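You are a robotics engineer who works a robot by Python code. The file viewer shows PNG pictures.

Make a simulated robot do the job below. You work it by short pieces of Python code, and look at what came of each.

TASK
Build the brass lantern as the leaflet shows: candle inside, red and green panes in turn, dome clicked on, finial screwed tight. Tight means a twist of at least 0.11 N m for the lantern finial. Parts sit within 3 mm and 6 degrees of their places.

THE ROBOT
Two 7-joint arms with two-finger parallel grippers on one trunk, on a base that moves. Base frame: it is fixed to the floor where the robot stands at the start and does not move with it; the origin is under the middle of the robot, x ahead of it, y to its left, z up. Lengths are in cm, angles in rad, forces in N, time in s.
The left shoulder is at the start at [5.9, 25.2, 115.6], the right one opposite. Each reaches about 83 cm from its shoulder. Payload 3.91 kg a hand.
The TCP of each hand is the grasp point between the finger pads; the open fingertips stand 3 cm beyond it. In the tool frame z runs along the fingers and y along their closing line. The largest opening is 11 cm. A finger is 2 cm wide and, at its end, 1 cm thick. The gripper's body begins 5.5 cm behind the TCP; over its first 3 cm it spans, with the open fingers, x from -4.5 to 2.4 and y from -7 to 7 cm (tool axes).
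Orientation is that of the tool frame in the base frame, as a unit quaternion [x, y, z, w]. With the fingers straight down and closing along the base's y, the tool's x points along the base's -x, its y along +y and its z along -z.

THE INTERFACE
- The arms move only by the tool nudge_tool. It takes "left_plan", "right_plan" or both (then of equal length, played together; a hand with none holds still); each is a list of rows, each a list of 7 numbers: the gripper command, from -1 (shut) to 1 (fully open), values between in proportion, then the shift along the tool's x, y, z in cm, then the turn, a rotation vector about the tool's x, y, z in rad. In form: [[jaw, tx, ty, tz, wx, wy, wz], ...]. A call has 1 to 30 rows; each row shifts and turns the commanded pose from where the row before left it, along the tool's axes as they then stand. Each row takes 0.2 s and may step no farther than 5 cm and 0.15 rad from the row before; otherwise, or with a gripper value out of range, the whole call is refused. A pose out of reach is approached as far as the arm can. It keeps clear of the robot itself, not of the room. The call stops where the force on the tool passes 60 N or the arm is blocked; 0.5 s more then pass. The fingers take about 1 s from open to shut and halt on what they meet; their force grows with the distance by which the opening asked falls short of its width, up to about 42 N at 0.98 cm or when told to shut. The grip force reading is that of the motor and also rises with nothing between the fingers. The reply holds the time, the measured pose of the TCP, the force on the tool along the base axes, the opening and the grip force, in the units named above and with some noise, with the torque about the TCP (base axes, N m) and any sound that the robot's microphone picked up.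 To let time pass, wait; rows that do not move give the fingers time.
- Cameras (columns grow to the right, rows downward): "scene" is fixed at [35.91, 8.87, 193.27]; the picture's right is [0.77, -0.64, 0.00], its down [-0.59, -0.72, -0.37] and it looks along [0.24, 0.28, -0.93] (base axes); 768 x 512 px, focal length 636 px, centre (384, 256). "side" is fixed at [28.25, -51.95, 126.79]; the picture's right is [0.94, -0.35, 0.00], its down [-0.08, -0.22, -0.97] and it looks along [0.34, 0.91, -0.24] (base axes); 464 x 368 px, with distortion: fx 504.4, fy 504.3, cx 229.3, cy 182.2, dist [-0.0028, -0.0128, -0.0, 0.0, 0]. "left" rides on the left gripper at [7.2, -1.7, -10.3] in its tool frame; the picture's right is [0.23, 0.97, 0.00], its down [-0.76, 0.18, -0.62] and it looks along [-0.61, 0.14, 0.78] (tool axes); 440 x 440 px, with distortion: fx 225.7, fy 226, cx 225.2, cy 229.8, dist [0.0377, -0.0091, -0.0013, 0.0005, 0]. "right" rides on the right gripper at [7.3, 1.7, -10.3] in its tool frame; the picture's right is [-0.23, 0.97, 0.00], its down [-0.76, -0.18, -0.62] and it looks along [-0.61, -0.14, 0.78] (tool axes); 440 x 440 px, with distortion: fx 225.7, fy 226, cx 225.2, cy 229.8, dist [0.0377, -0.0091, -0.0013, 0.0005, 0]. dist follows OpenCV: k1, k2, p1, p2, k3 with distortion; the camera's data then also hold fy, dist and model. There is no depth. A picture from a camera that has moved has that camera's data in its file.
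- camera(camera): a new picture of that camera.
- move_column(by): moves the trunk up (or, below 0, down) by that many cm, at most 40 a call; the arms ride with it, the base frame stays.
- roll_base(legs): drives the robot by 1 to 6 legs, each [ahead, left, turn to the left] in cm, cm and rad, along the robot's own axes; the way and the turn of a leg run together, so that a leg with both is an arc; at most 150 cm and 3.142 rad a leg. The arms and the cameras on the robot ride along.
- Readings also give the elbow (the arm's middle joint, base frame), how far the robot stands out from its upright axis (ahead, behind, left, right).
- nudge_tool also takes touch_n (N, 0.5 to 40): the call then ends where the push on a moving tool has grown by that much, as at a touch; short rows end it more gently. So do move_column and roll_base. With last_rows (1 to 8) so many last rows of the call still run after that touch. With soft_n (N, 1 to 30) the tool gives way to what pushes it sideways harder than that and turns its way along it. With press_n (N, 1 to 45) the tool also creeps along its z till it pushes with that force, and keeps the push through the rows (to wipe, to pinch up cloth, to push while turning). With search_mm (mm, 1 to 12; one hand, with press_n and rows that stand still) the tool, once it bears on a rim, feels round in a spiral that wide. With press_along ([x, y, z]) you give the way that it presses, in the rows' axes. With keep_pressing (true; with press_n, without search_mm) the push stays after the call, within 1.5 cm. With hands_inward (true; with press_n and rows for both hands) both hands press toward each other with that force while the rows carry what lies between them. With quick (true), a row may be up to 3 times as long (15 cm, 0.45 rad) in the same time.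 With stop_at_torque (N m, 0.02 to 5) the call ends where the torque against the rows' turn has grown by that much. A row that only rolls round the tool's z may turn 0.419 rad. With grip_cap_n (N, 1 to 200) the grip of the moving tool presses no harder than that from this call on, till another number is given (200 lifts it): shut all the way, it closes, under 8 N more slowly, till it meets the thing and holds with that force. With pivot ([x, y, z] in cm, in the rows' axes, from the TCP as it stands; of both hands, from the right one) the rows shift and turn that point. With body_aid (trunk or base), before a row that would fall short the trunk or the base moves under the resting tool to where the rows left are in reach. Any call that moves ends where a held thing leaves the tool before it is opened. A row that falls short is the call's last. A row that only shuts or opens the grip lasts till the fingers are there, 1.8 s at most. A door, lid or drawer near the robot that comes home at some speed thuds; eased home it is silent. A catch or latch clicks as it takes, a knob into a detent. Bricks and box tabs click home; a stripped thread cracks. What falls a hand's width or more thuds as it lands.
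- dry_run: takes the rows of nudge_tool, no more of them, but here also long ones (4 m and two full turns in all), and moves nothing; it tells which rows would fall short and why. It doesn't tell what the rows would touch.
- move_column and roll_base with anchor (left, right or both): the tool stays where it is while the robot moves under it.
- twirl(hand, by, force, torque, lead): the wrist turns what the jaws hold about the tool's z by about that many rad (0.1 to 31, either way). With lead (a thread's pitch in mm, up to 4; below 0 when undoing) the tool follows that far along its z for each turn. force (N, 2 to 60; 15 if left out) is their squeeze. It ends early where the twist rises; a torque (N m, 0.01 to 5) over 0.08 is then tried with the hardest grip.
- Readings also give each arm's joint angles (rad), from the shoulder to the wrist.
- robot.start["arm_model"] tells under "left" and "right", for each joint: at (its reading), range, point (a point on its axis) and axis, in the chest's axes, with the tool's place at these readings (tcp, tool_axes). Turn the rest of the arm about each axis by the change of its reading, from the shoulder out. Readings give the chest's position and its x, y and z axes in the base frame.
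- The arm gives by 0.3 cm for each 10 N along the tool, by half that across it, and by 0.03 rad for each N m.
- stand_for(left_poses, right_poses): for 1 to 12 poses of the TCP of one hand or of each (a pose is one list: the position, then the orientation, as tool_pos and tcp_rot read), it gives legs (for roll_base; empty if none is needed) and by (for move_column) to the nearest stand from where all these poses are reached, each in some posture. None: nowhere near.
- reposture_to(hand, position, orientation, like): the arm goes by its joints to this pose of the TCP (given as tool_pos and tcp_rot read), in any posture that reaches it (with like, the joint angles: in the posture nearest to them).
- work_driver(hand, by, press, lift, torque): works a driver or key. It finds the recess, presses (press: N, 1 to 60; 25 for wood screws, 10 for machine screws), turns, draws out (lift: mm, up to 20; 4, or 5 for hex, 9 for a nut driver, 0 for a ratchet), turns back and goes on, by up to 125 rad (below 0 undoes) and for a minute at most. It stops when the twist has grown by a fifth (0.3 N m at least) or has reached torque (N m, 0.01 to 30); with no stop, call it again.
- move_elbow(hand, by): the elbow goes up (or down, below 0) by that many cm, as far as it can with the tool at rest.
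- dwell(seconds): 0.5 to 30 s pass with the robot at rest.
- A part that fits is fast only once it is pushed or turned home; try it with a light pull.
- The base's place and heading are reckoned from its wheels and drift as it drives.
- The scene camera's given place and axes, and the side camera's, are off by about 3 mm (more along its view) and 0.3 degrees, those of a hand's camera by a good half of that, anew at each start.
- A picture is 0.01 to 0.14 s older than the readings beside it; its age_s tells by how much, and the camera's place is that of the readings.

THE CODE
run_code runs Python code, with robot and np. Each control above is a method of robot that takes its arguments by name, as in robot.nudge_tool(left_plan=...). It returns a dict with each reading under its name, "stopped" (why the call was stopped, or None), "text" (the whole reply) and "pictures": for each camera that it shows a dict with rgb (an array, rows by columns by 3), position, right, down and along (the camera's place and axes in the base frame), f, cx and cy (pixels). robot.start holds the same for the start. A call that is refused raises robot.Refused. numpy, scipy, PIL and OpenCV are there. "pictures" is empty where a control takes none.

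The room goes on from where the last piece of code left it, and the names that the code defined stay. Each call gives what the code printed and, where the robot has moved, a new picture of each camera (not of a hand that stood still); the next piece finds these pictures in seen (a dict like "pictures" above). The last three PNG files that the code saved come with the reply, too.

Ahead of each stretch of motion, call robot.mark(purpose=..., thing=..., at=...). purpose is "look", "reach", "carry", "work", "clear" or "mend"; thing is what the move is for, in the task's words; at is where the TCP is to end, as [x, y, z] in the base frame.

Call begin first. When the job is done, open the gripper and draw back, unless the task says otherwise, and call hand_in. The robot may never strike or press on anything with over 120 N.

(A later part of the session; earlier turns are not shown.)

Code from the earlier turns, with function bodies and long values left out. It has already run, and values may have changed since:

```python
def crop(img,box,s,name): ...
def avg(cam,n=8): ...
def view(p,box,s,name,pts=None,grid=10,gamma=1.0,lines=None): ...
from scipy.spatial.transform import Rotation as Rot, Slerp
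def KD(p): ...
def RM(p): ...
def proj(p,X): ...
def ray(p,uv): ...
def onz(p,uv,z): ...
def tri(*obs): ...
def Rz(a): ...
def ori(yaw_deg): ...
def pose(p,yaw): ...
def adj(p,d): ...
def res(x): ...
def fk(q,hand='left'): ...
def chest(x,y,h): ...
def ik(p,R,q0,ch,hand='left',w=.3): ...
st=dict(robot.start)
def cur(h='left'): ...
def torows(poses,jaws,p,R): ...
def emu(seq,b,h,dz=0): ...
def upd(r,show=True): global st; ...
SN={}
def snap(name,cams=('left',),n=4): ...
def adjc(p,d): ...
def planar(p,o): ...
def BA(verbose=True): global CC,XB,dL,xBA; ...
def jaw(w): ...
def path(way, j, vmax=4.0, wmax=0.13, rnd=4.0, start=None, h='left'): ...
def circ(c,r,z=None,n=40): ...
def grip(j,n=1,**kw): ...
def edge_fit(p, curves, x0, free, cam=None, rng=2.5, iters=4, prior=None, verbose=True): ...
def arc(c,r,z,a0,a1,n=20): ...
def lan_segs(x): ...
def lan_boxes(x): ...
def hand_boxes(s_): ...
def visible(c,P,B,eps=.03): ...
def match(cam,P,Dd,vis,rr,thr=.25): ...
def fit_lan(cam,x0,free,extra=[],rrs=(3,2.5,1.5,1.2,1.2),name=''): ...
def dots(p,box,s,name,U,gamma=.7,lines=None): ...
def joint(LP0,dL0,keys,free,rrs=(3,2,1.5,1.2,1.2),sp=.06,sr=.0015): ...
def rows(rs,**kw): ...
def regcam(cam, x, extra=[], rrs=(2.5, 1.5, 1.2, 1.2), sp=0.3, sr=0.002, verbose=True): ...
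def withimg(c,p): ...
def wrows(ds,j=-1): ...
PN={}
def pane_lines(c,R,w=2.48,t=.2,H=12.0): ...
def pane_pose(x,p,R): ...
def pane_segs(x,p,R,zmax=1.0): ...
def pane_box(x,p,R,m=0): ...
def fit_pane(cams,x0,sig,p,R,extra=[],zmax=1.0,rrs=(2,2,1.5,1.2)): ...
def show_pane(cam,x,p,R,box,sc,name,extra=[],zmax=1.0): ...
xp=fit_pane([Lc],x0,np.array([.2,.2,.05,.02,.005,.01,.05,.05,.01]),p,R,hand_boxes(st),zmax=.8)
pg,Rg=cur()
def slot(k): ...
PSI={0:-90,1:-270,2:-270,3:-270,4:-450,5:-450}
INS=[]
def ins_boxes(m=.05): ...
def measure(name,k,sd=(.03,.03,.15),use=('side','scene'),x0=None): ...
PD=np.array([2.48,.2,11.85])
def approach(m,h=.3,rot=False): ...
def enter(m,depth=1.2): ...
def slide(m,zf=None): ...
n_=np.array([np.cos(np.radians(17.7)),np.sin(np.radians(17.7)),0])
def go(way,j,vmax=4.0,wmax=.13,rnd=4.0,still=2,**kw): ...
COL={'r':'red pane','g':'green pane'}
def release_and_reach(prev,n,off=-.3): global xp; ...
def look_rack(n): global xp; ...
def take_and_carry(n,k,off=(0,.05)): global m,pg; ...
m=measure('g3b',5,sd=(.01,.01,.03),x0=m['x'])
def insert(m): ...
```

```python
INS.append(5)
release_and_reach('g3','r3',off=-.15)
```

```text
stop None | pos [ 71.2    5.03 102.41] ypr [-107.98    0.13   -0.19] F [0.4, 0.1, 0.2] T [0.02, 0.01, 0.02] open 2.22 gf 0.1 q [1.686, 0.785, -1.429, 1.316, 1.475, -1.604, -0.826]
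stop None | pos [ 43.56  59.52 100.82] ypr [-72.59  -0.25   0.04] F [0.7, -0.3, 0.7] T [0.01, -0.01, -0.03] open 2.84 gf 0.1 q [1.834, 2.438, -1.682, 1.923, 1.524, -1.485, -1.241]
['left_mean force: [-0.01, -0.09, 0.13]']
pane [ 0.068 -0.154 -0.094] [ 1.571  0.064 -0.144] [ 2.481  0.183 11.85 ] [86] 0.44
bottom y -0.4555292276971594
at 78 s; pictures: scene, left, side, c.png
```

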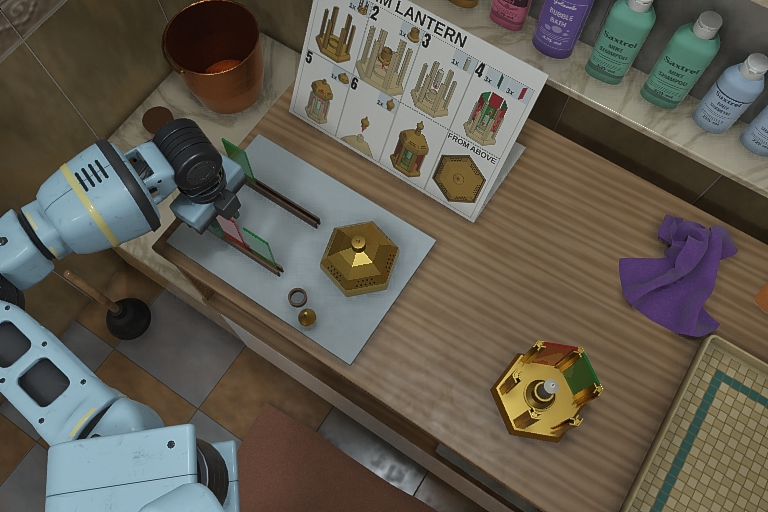

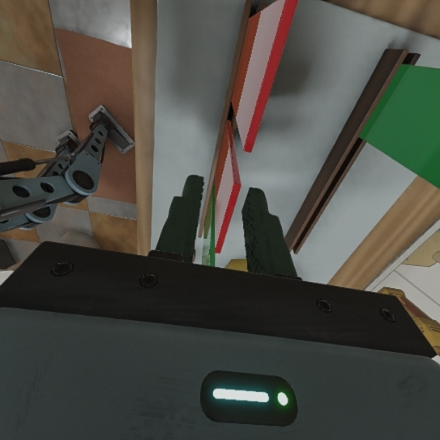

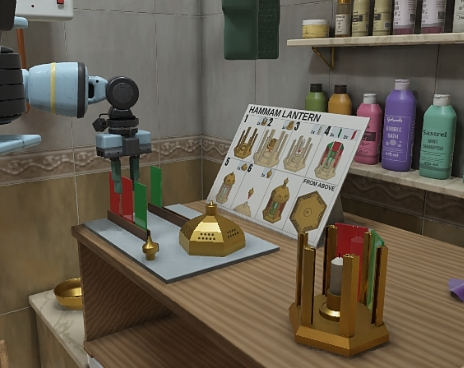

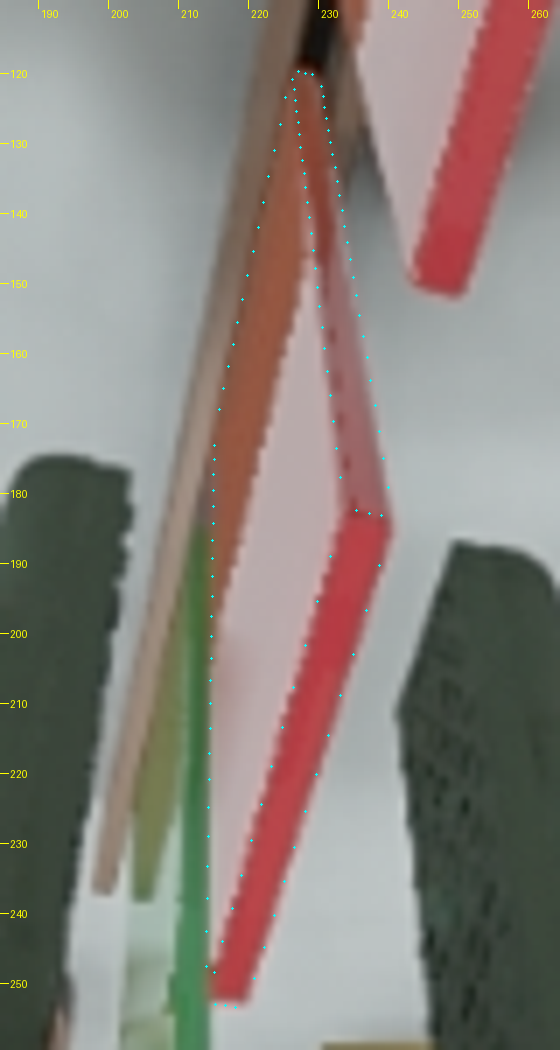

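```python
for i in range(3):
    r=robot.camera(camera='left');q=r['pictures']['left'];print(q['position'],q['along'],r.get('t'))
for k_,s_ in SN.items():
    p=np.array(s_['st']['left_tool_pos']);R=Rot.from_quat(s_['st']['left_tcp_rot']);print(k_,R.inv().apply(s_['left']['position']-p),R.inv().apply(s_['left']['along']))
p,R=cur();sc,ph=slot(4)
for psi in (ph-450,ph-270):
    rs=path([([p[0],p[1],116.6],ori(-72.3)),([sc[0],sc[1],116.6],ori(psi)),([sc[0],sc[1],114.3],ori(psi))],-1,vmax=4.2,rnd=2.5);print(psi,len(rs),robot.dry_run(left_plan=rs)['text'])
```

```text
[ 39.55  66.03 111.  ] [ 0.319 -0.54  -0.778] None
[ 39.55  66.03 111.  ] [ 0.319 -0.54  -0.778] None
[ 39.55  66.03 111.  ] [ 0.319 -0.54  -0.778] None
s1 [  7.297  -1.601 -10.265] [-0.608  0.142  0.781]
s2 [  7.243  -1.768 -10.211] [-0.607  0.142  0.782]
s3 [  7.292  -1.672 -10.319] [-0.607  0.144  0.781]
s4 [  7.372  -1.736 -10.345] [-0.606  0.141  0.783]
s5 [  7.346  -1.705 -10.49 ] [-0.608  0.141  0.782]
s6 [  7.153  -1.73  -10.144] [-0.607  0.141  0.782]
s7 [  7.276  -1.683 -10.248] [-0.607  0.144  0.782]
s8 [  7.31   -1.63  -10.171] [-0.607  0.143  0.782]
s9 [  7.168  -1.629 -10.329] [-0.605  0.141  0.784]
s10 [  7.345  -1.658 -10.22 ] [-0.605  0.142  0.783]
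s11 [  7.346  -1.779 -10.204] [-0.609  0.143  0.78 ]
s12 [  7.41   -1.691 -10.372] [-0.607  0.14   0.782]
s13 [  7.236  -1.793 -10.337] [-0.606  0.141  0.782]
s14 [  7.309  -1.798 -10.237] [-0.606  0.143  0.782]
preg3 [  7.244  -1.55  -10.321] [-0.607  0.141  0.782]
atg3 [  7.222  -1.61  -10.359] [-0.608  0.142  0.781]
g3b [  7.302  -1.657 -10.349] [-0.607  0.139  0.782]
prer3 [  7.367  -1.871 -10.214] [-0.608  0.143  0.781]
-168.28544701508906 21 every row is in reach
11.714552984910938 21 every row is in reach
at 78 s; pictures: scene, side
```

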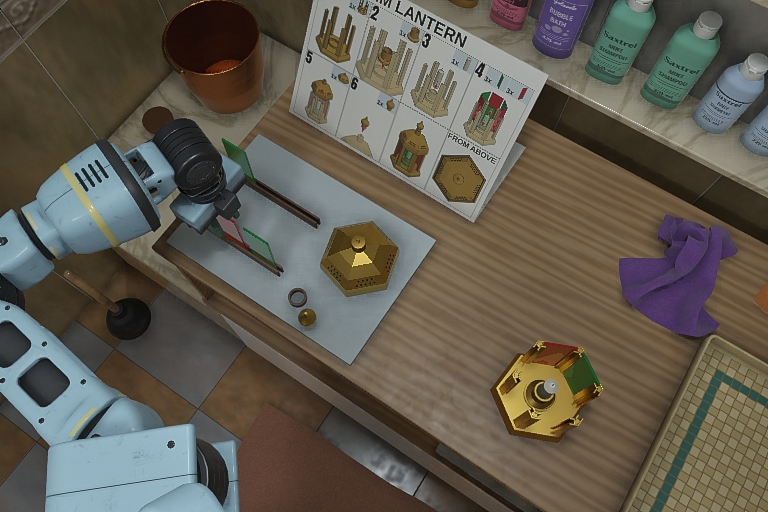

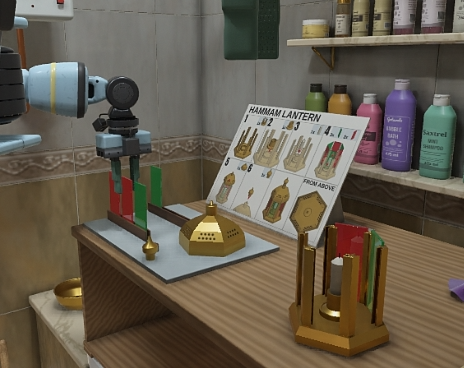

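```python
_t=[];_r=[]
for k_,s_ in SN.items():
    p=np.array(s_['st']['left_tool_pos']);R=Rot.from_quat(s_['st']['left_tcp_rot']);_t.append(R.inv().apply(s_['left']['position']-p));_r.append(R.inv()*Rot.from_matrix(RM(s_['left']).T))
MT=np.mean(_t,0);MR=Rot.concatenate(_r).mean();print(MT)
def tool_of(q):
    R=Rot.from_matrix(RM(q).T)*MR.inv();return q['position']-R.apply(MT),R
def cur_read(h='left'): return np.array(st[h+'_tool_pos'],float),Rot.from_quat(st[h+'_tcp_rot'])
def cur(h='left'):
    if h!='left':return cur_read(h)
    return tool_of(robot.camera(camera='left')['pictures']['left'])
for k_ in ('s12','s13','s14','atg3','g3b'):print(k_,tool_of(SN[k_]['left'])[0])
look_rack('r3')
take_and_carry('r3',4,off=(-.05,.03))
```

```text
[  7.291  -1.698 -10.285]
s12 [ 70.279  10.146 114.884]
s13 [ 69.947  10.356 114.256]
s14 [ 70.151  10.311 102.68 ]
atg3 [ 71.468   5.259 114.42 ]
g3b [ 71.234   5.043 113.881]
pane [-0.002  0.009 -0.154] [ 1.477  0.062 -0.011] [ 2.48   0.183 11.85 ] [87] 0.45
bottom y -0.2748848240725206
stop None | pos [ 43.36   59.452 100.871] ypr [-72.45  -0.05  -0.  ] F [-1.1, 0.6, 0.2] T [0.04, 0.03, -0.01] open 0.32 gf 32.0 q [1.829, 2.44, -1.682, 1.93, 1.522, -1.485, -1.236]
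stop None | pos [ 67.334   1.642 114.394] ypr [-168.22    0.08    0.  ] F [-0.2, 0.3, 0.2] T [-0.02, 0.0, 0.02] open 0.34 gf 25.5 q [1.922, 0.733, -1.449, 1.391, 1.618, -1.782, -1.731]
['left_mean force: [0.04, -0.55, -0.55]']
reg [-0.016 -0.18   0.078] [ 0.026 -0.03   0.048] 312 0.23
pane [-0.075 -0.126 -0.095] [-0.064  0.05  -0.337] [ 2.481  0.197 11.932] [64, 71, 60] 0.51
bottom in slot axes [-0.057  0.051 -0.678] rot [-0.069  0.16  -0.342]
at 84 s; pictures: scene, left, side, c.png, a.png, b.png
```

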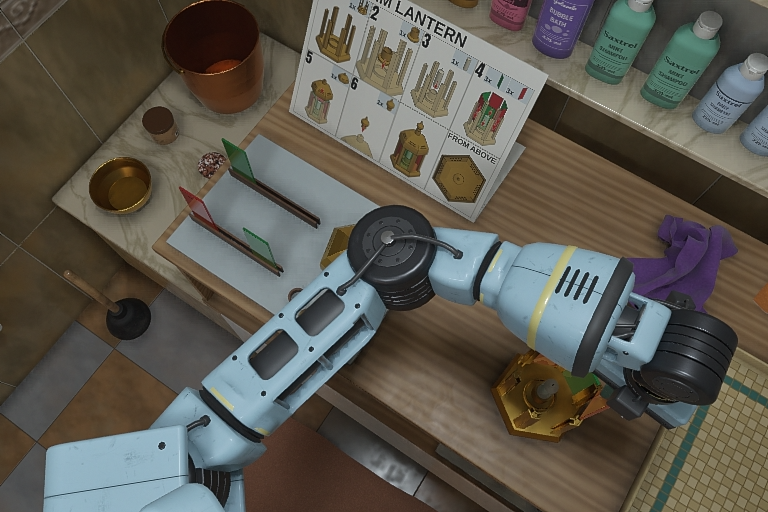

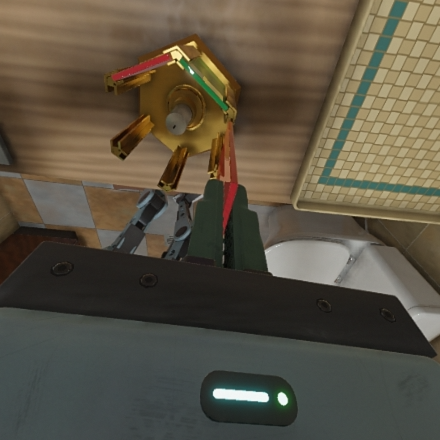

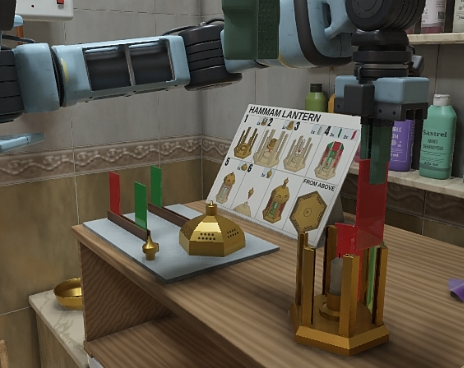

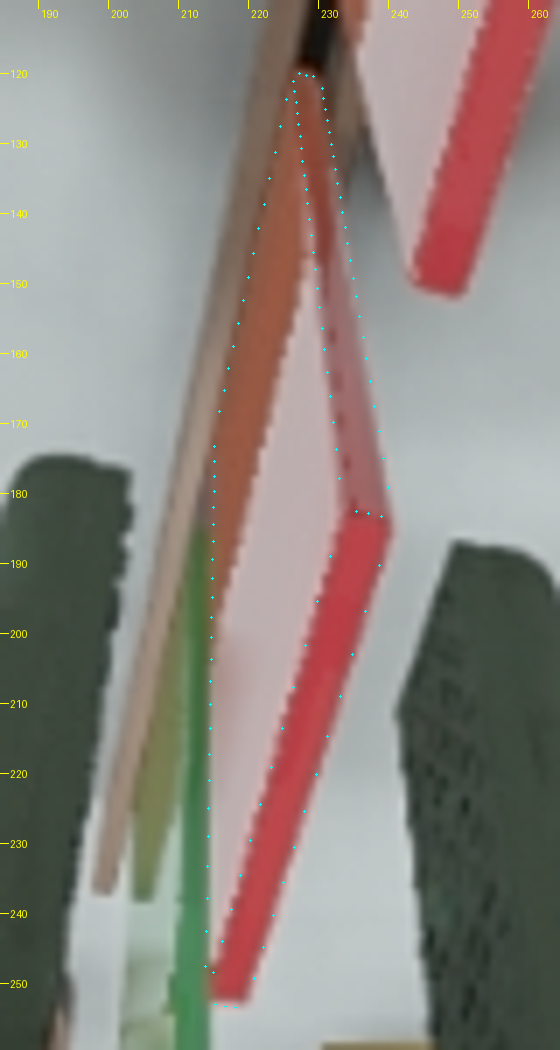

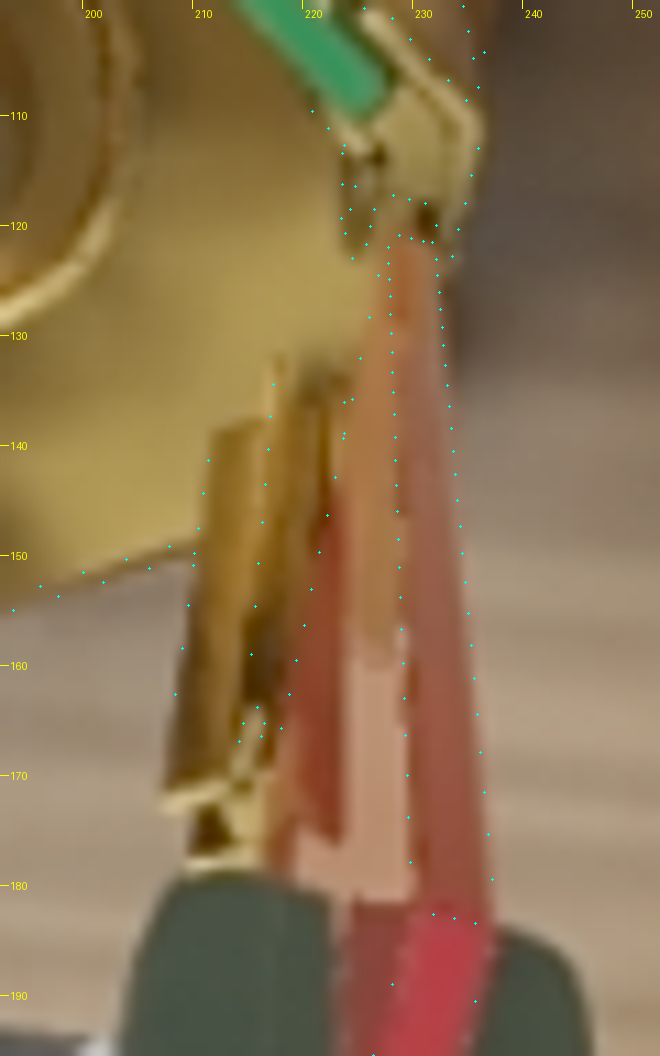

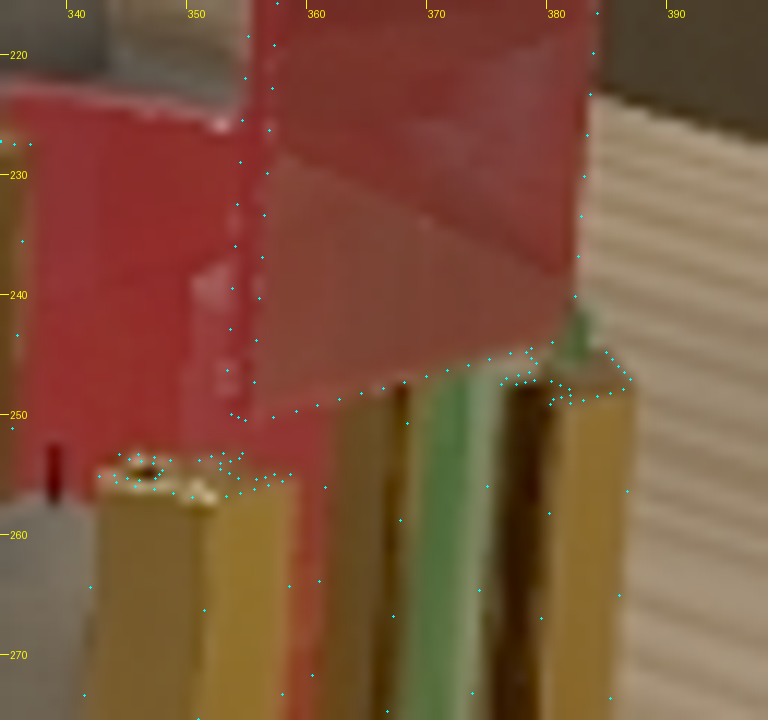

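```python
ok=insert(m)
```

```text
stop None | pos [ 67.298   1.782 112.515] ypr [-168.29    0.07   -0.01] F [-1.1, -0.2, -0.8] T [0.0, 0.01, 0.02] open 0.34 gf 25.8 q [1.887, 0.742, -1.454, 1.405, 1.6, -1.751, -1.73]
depth 1.201455454340504
stop stopped in row 25 (left hand): the force on the tool changed by as much as was asked; the commanded pose now lies on the row's line, as far along as the tool got | pos [ 67.306   1.764 102.456] ypr [-168.22    0.05   -0.07] F [0.4, 0.1, -0.1] T [-0.03, 0.0, 0.02] open 0.34 gf 26.0 q [1.731, 0.761, -1.508, 1.442, 1.511, -1.573, -1.723]
["stopped in row 25 (left hand): the force on the tool changed by as much as was asked; the commanded pose now lies on the row's line, as far along as the tool got"]
over floor -0.08064728456902515
at 92 s; pictures: scene, left, side
```

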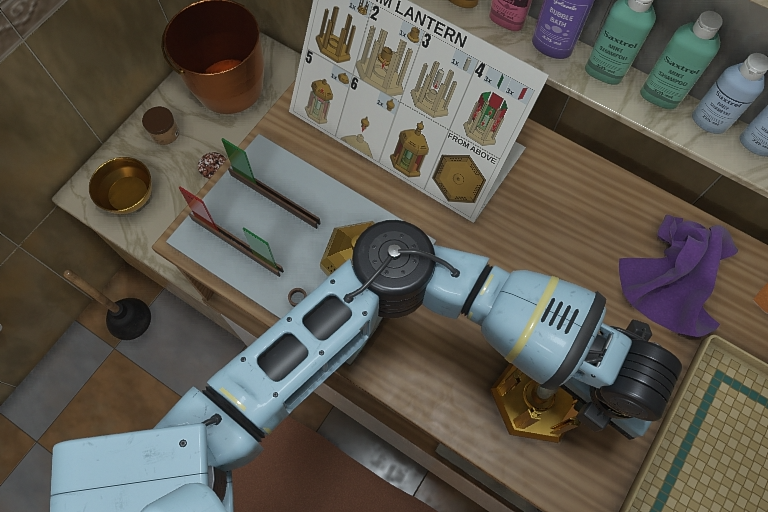

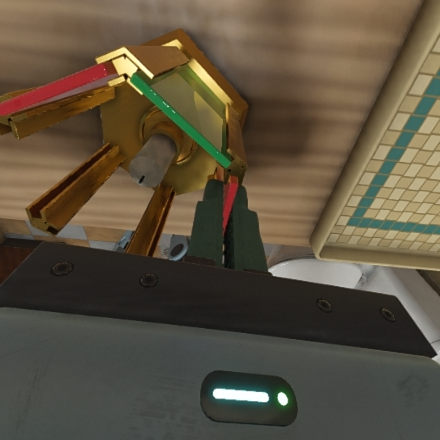

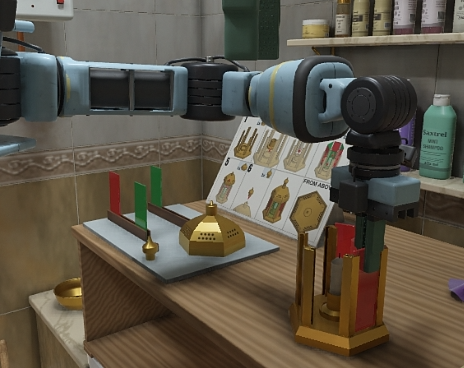

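```python
INS.append(4);PD[2]=11.9
release_and_reach('r3','g1',off=-.28)
assert abs(xp[0])<.5 and abs(xp[1])<.7
take_and_carry('g1',3,off=(.05,.2))
```

```text
stop None | pos [ 67.298   1.773 102.455] ypr [-168.22    0.06   -0.06] F [0.0, 0.0, -0.6] T [0.03, 0.02, -0.03] open 2.23 gf 0.1 q [1.73, 0.763, -1.508, 1.442, 1.511, -1.573, -1.723]
stop None | pos [ 45.501  53.029 100.904] ypr [-72.49  -0.32  -0.06] F [0.5, 0.0, -0.8] T [0.02, 0.02, 0.04] open 2.83 gf 0.1 q [1.869, 2.374, -1.696, 2.079, 1.497, -1.513, -1.018]
['left_mean force: [0.19, 0.19, -0.59]']
pane [ 0.077  0.12  -0.028] [1.554 0.085 0.219] [ 2.482  0.19  11.9  ] [92] 0.38
bottom y -0.17841356405254616
stop None | pos [ 45.209  53.16  100.708] ypr [-72.36  -0.33   0.02] F [-0.4, 0.0, -0.3] T [-0.01, 0.03, -0.02] open 0.34 gf 41.0 q [1.868, 2.377, -1.696, 2.079, 1.497, -1.513, -1.021]
stop None | pos [ 62.603   3.381 114.015] ypr [-48.19   0.11   0.15] F [0.3, -0.2, -0.7] T [-0.01, -0.01, 0.01] open 0.35 gf 25.8 q [1.911, 0.834, -1.436, 1.642, 1.658, -1.78, 0.517]
['left_mean force: [0.25, -0.16, -0.73]']
reg [-0.082 -0.041  0.061] [ 0.016  0.011 -0.034] 264 0.21
pane [-0.06  -0.114 -0.084] [-0.011  0.354 -0.126] [ 2.488  0.198 11.949] [62, 96, 51] 0.5
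bottom in slot axes [-0.002  0.083 -0.255] rot [-0.143  0.478 -0.259]
at 103 s; pictures: scene, left, side, c.png, a.png, b.png
```

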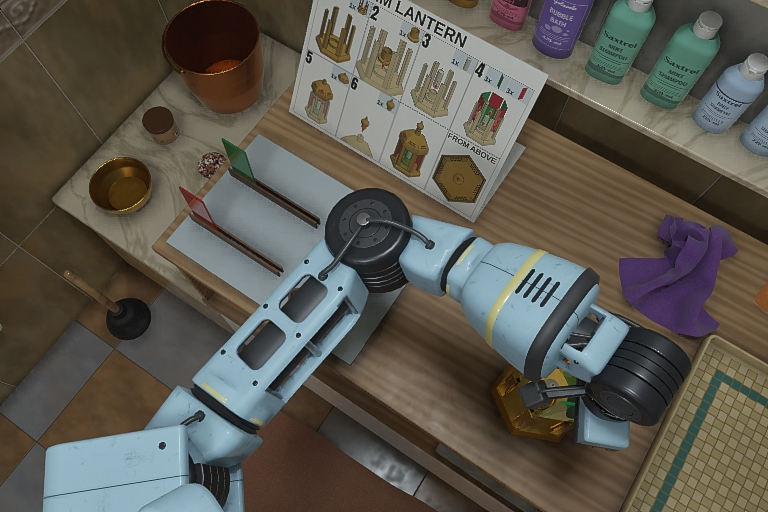

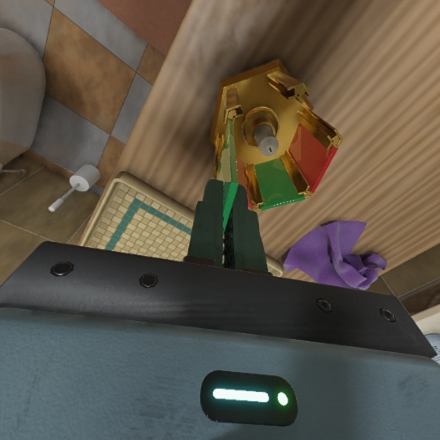

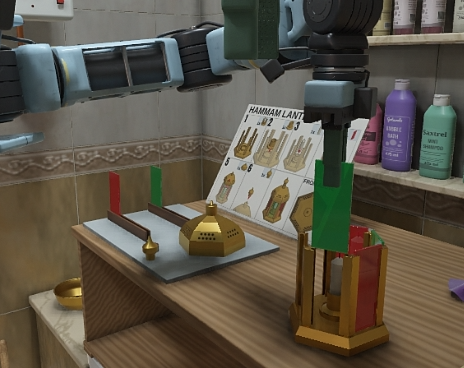

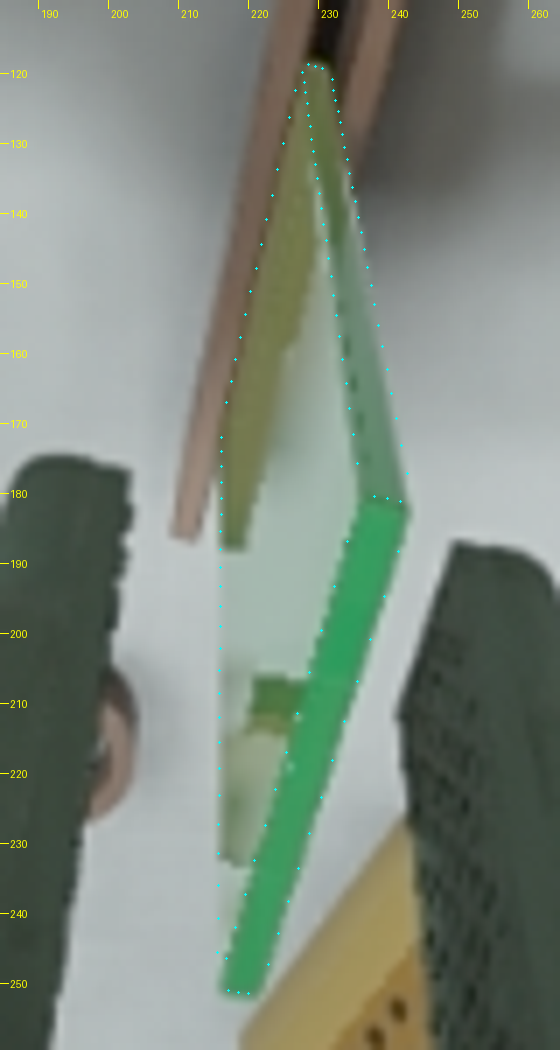

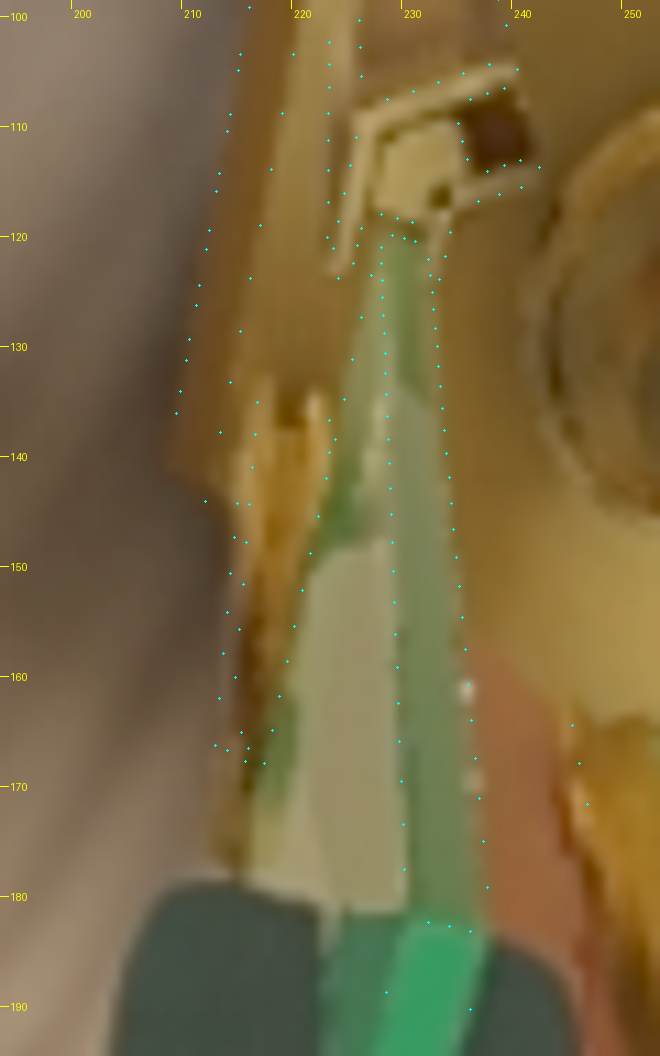

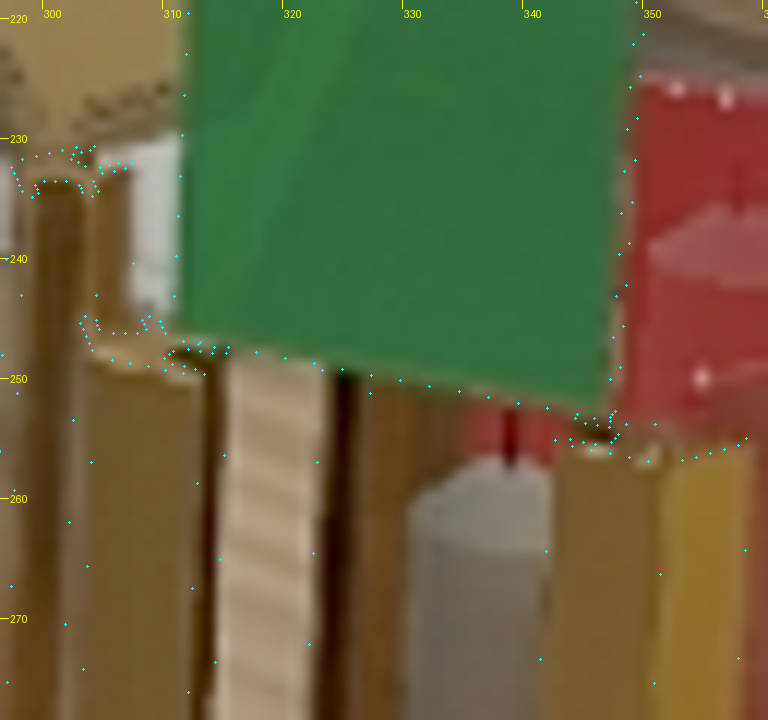

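```python
ok=insert(m)
```

```text
stop None | pos [ 62.482   3.343 112.718] ypr [-48.19   0.24   0.11] F [-0.7, -0.2, -0.9] T [-0.02, 0.05, 0.0] open 0.35 gf 26.3 q [1.885, 0.841, -1.442, 1.653, 1.641, -1.758, 0.517]
depth 1.041990618730651
stop stopped in row 26 (left hand): the force on the tool changed by as much as was asked; the commanded pose now lies on the row's line, as far along as the tool got | pos [ 62.448   3.178 102.427] ypr [-48.25   0.09   0.13] F [-0.2, 0.7, 0.8] T [0.0, -0.03, 0.03] open 0.35 gf 26.0 q [1.735, 0.862, -1.522, 1.689, 1.518, -1.571, 0.522]
["stopped in row 26 (left hand): the force on the tool changed by as much as was asked; the commanded pose now lies on the row's line, as far along as the tool got"]
over floor -0.13732992363348728
at 111 s; pictures: scene, left, side
```

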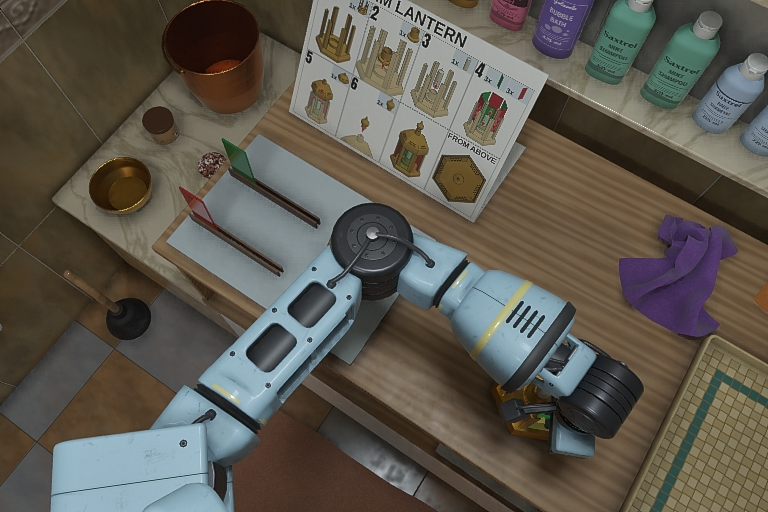

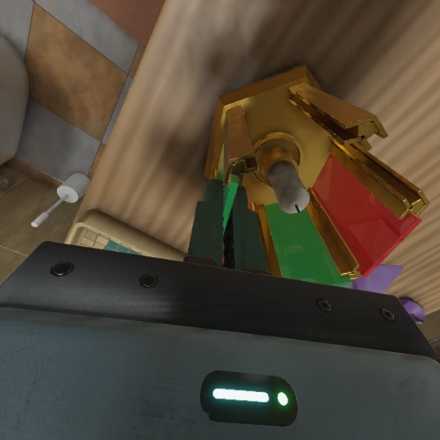

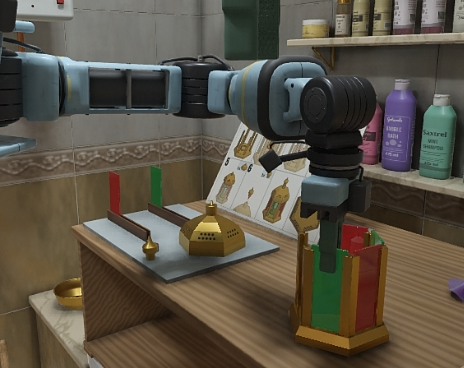

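```python
INS.append(3)
def precheck(n,k):
    p,R=cur();c=PN[n]-.3*n_;sc,ph=slot(k);o=ori(-72.3)
    W=[([p[0],p[1],109.5],R),([c[0],c[1],108.5],o),([c[0],c[1],100.9],o),([c[0],c[1],116.6],o),([sc[0],sc[1],116.6],ori(ph+PSI[k])),([sc[0],sc[1],102.5],ori(ph+PSI[k]))]
    t=robot.dry_run(left_plan=torows(W,[0]*6,p,R))['text'];print(t);return t.startswith('every')
assert precheck('r1',2)
release_and_reach('g1','r1',off=-.28)
assert abs(xp[0])<.5 and abs(xp[1])<.7
take_and_carry('r1',2,off=(.05,.1))
```

```text
every row is in reach
stop None | pos [ 62.439   3.169 102.428] ypr [-48.26   0.09   0.14] F [-0.1, 0.3, 0.6] T [-0.03, 0.05, 0.0] open 2.26 gf 0.1 q [1.735, 0.862, -1.522, 1.689, 1.518, -1.571, 0.522]
stop None | pos [ 41.415  65.826 101.054] ypr [-72.28  -0.08  -0.03] F [0.1, 0.8, 0.8] T [0.04, 0.04, 0.03] open 2.87 gf 0.0 q [1.888, 2.47, -1.662, 1.737, 1.504, -1.539, -1.454]
['left_mean force: [0.17, 0.03, -0.64]']
pane [-0.144  0.144  0.132] [ 1.599 -0.062  0.216] [ 2.482  0.182 11.9  ] [89] 0.44
bottom y -0.16285816126844072
stop None | pos [ 41.548  65.759 101.127] ypr [-72.35  -0.01   0.05] F [-0.3, 0.2, -0.1] T [-0.01, 0.03, -0.03] open 0.33 gf 26.3 q [1.887, 2.471, -1.662, 1.745, 1.504, -1.539, -1.449]
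stop None | pos [ 61.385   8.605 114.471] ypr [-108.42   -0.13   -0.03] F [0.3, -0.6, -1.0] T [-0.02, 0.01, 0.0] open 0.33 gf 25.6 q [1.876, 0.984, -1.356, 1.778, 1.667, -1.827, -0.545]
['left_mean force: [-0.08, 0.08, -0.78]']
reg [ 0.076 -0.179  0.157] [-0.011  0.048  0.009] 227 0.2
pane [-0.036 -0.107  0.248] [0.183 0.17  0.17 ] [ 2.501  0.196 11.913] [66, 85, 54] 0.47
bottom in slot axes [ 0.089 -0.013 -0.514] rot [0.165 0.036 0.283]
at 123 s; pictures: scene, left, side, c.png, a.png, b.png
```

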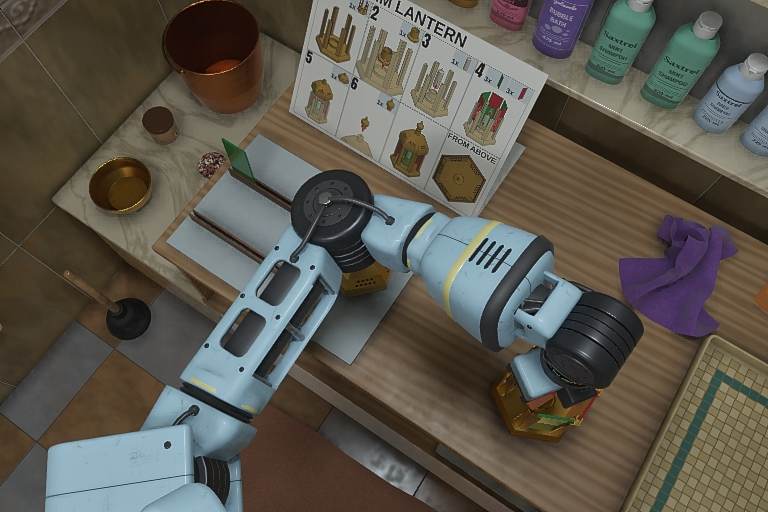

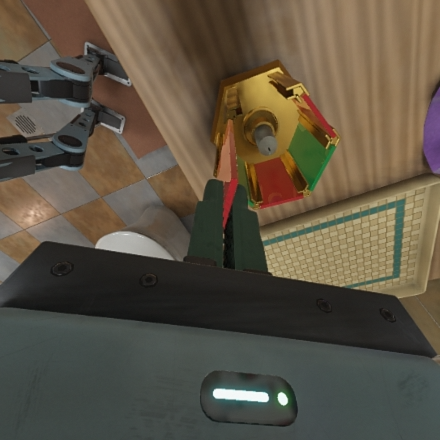

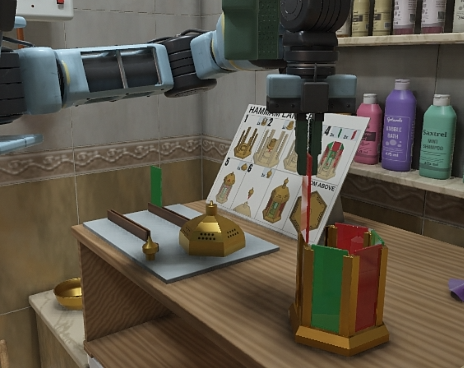

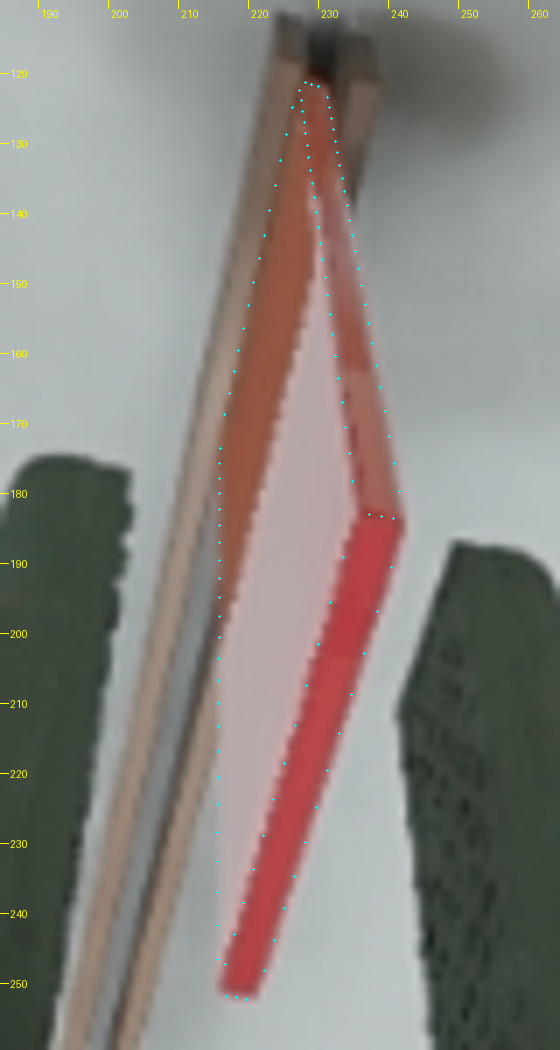

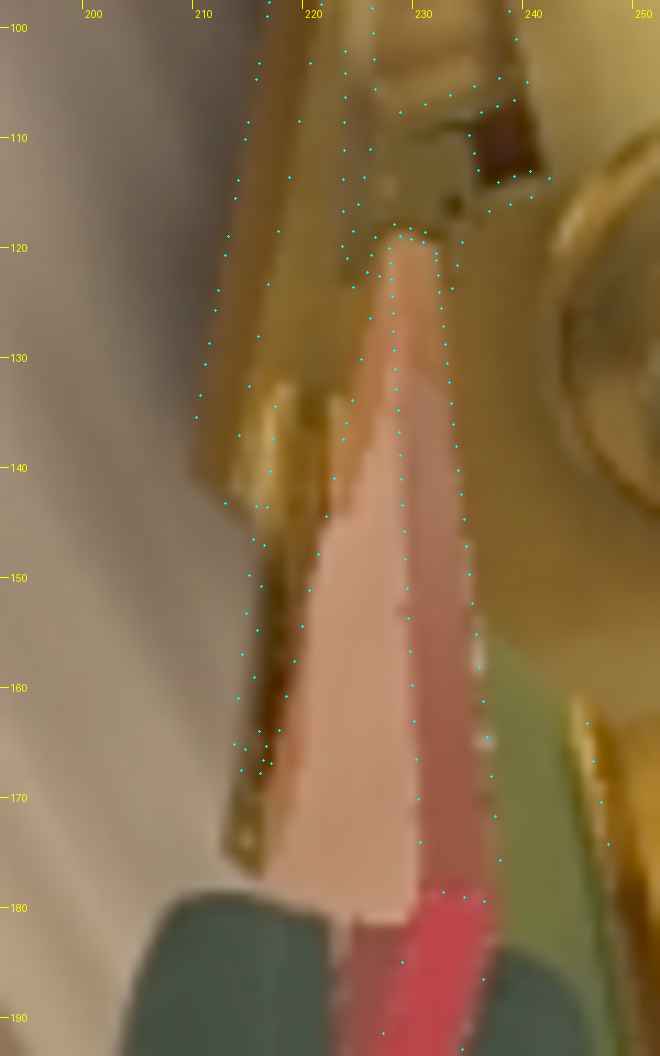

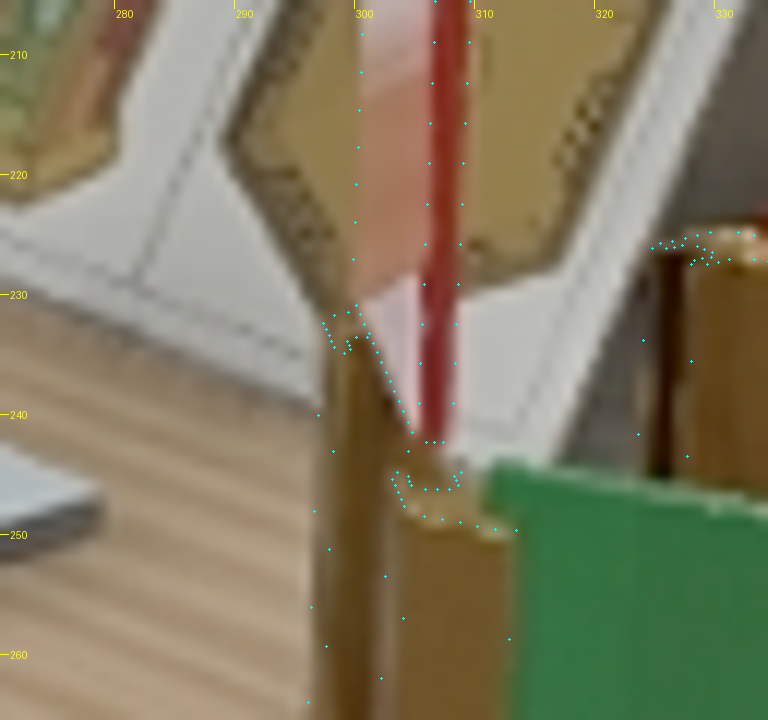

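```python
ok=insert(m)
```

```text
stop None | pos [ 61.3     8.341 112.767] ypr [-108.39   -0.11   -0.09] F [-0.7, -0.4, -1.6] T [-0.01, 0.0, -0.01] open 0.33 gf 25.4 q [1.843, 0.99, -1.365, 1.794, 1.644, -1.796, -0.539]
depth 1.1897942080874628
stop stopped in row 25 (left hand): the force on the tool changed by as much as was asked; the commanded pose now lies on the row's line, as far along as the tool got | pos [ 61.304   8.26  102.613] ypr [-108.41   -0.     -0.09] F [-0.1, -0.3, -0.5] T [0.03, 0.01, 0.02] open 0.33 gf 25.3 q [1.674, 1.014, -1.449, 1.827, 1.506, -1.597, -0.546]
["stopped in row 25 (left hand): the force on the tool changed by as much as was asked; the commanded pose now lies on the row's line, as far along as the tool got"]
over floor -0.24827610363848862
at 131 s; pictures: scene, left, side
```

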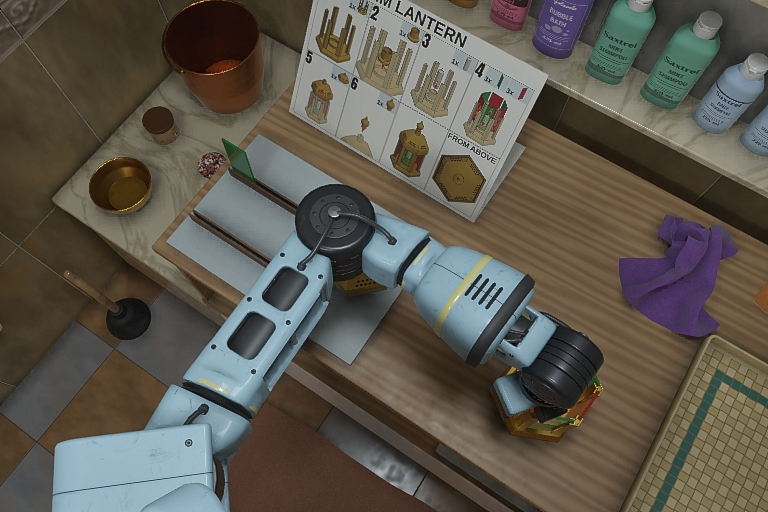

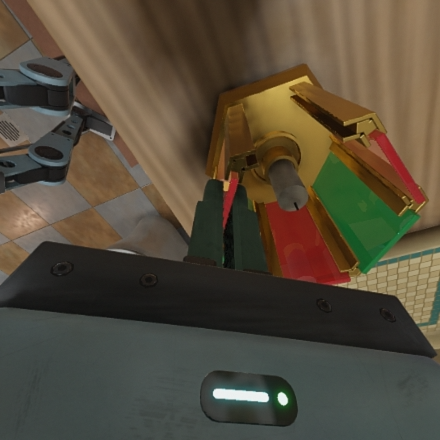

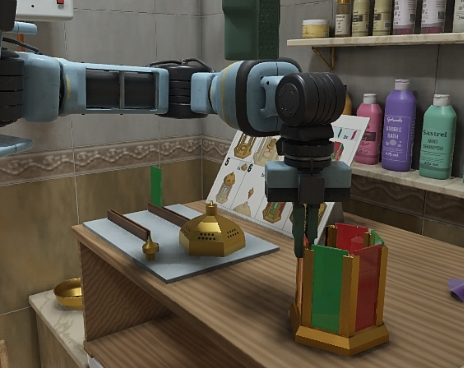

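```python
INS.append(2)
assert precheck('g2',1)
release_and_reach('r1','g2',off=-.28)
assert abs(xp[0])<.5 and abs(xp[1])<.7
take_and_carry('g2',1,off=(.02,0))
```

```text
every row is in reach
stop None | pos [ 61.298   8.27  102.612] ypr [-108.41    0.     -0.06] F [0.0, -0.4, 0.3] T [-0.03, -0.03, -0.03] open 2.24 gf 0.0 q [1.674, 1.014, -1.449, 1.827, 1.506, -1.597, -0.546]
stop None | pos [ 51.585  69.097 101.068] ypr [-72.16   0.24  -0.25] F [0.1, 0.1, 0.9] T [0.01, 0.05, -0.01] open 2.85 gf 0.0 q [1.82, 2.129, -1.677, 1.33, 1.587, -1.482, -1.522]
['left_mean force: [-0.01, -0.08, 0.03]']
pane [-0.221  0.378  0.134] [ 1.221 -0.03   0.47 ] [ 2.482  0.188 11.9  ] [83] 0.41
bottom y 0.14407226540443946
stop None | pos [ 51.91   69.134 101.026] ypr [-72.22   0.08  -0.29] F [0.5, 0.0, 0.6] T [0.02, -0.02, -0.03] open 0.31 gf 40.8 q [1.82, 2.122, -1.677, 1.325, 1.587, -1.48, -1.52]
stop None | pos [ 65.072  11.663 114.577] ypr [-168.33    0.36   -0.1 ] F [-0.3, -0.2, -0.3] T [0.0, 0.0, -0.01] open 0.33 gf 26.3 q [1.817, 1.018, -1.281, 1.667, 1.599, -1.866, -1.749]
['left_mean force: [0.23, -0.06, -0.93]']
reg [ 0.272 -0.268  0.035] [-0.04   0.037  0.019] 200 0.25
pane [-0.001 -0.106  0.168] [ 0.179 -0.096 -0.222] [ 2.466  0.194 11.925] [68, 59, 59] 0.5
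bottom in slot axes [ 0.108  0.292 -0.57 ] rot [ 0.229  0.231 -0.187]
at 142 s; pictures: scene, left, side, c.png, a.png, b.png
```

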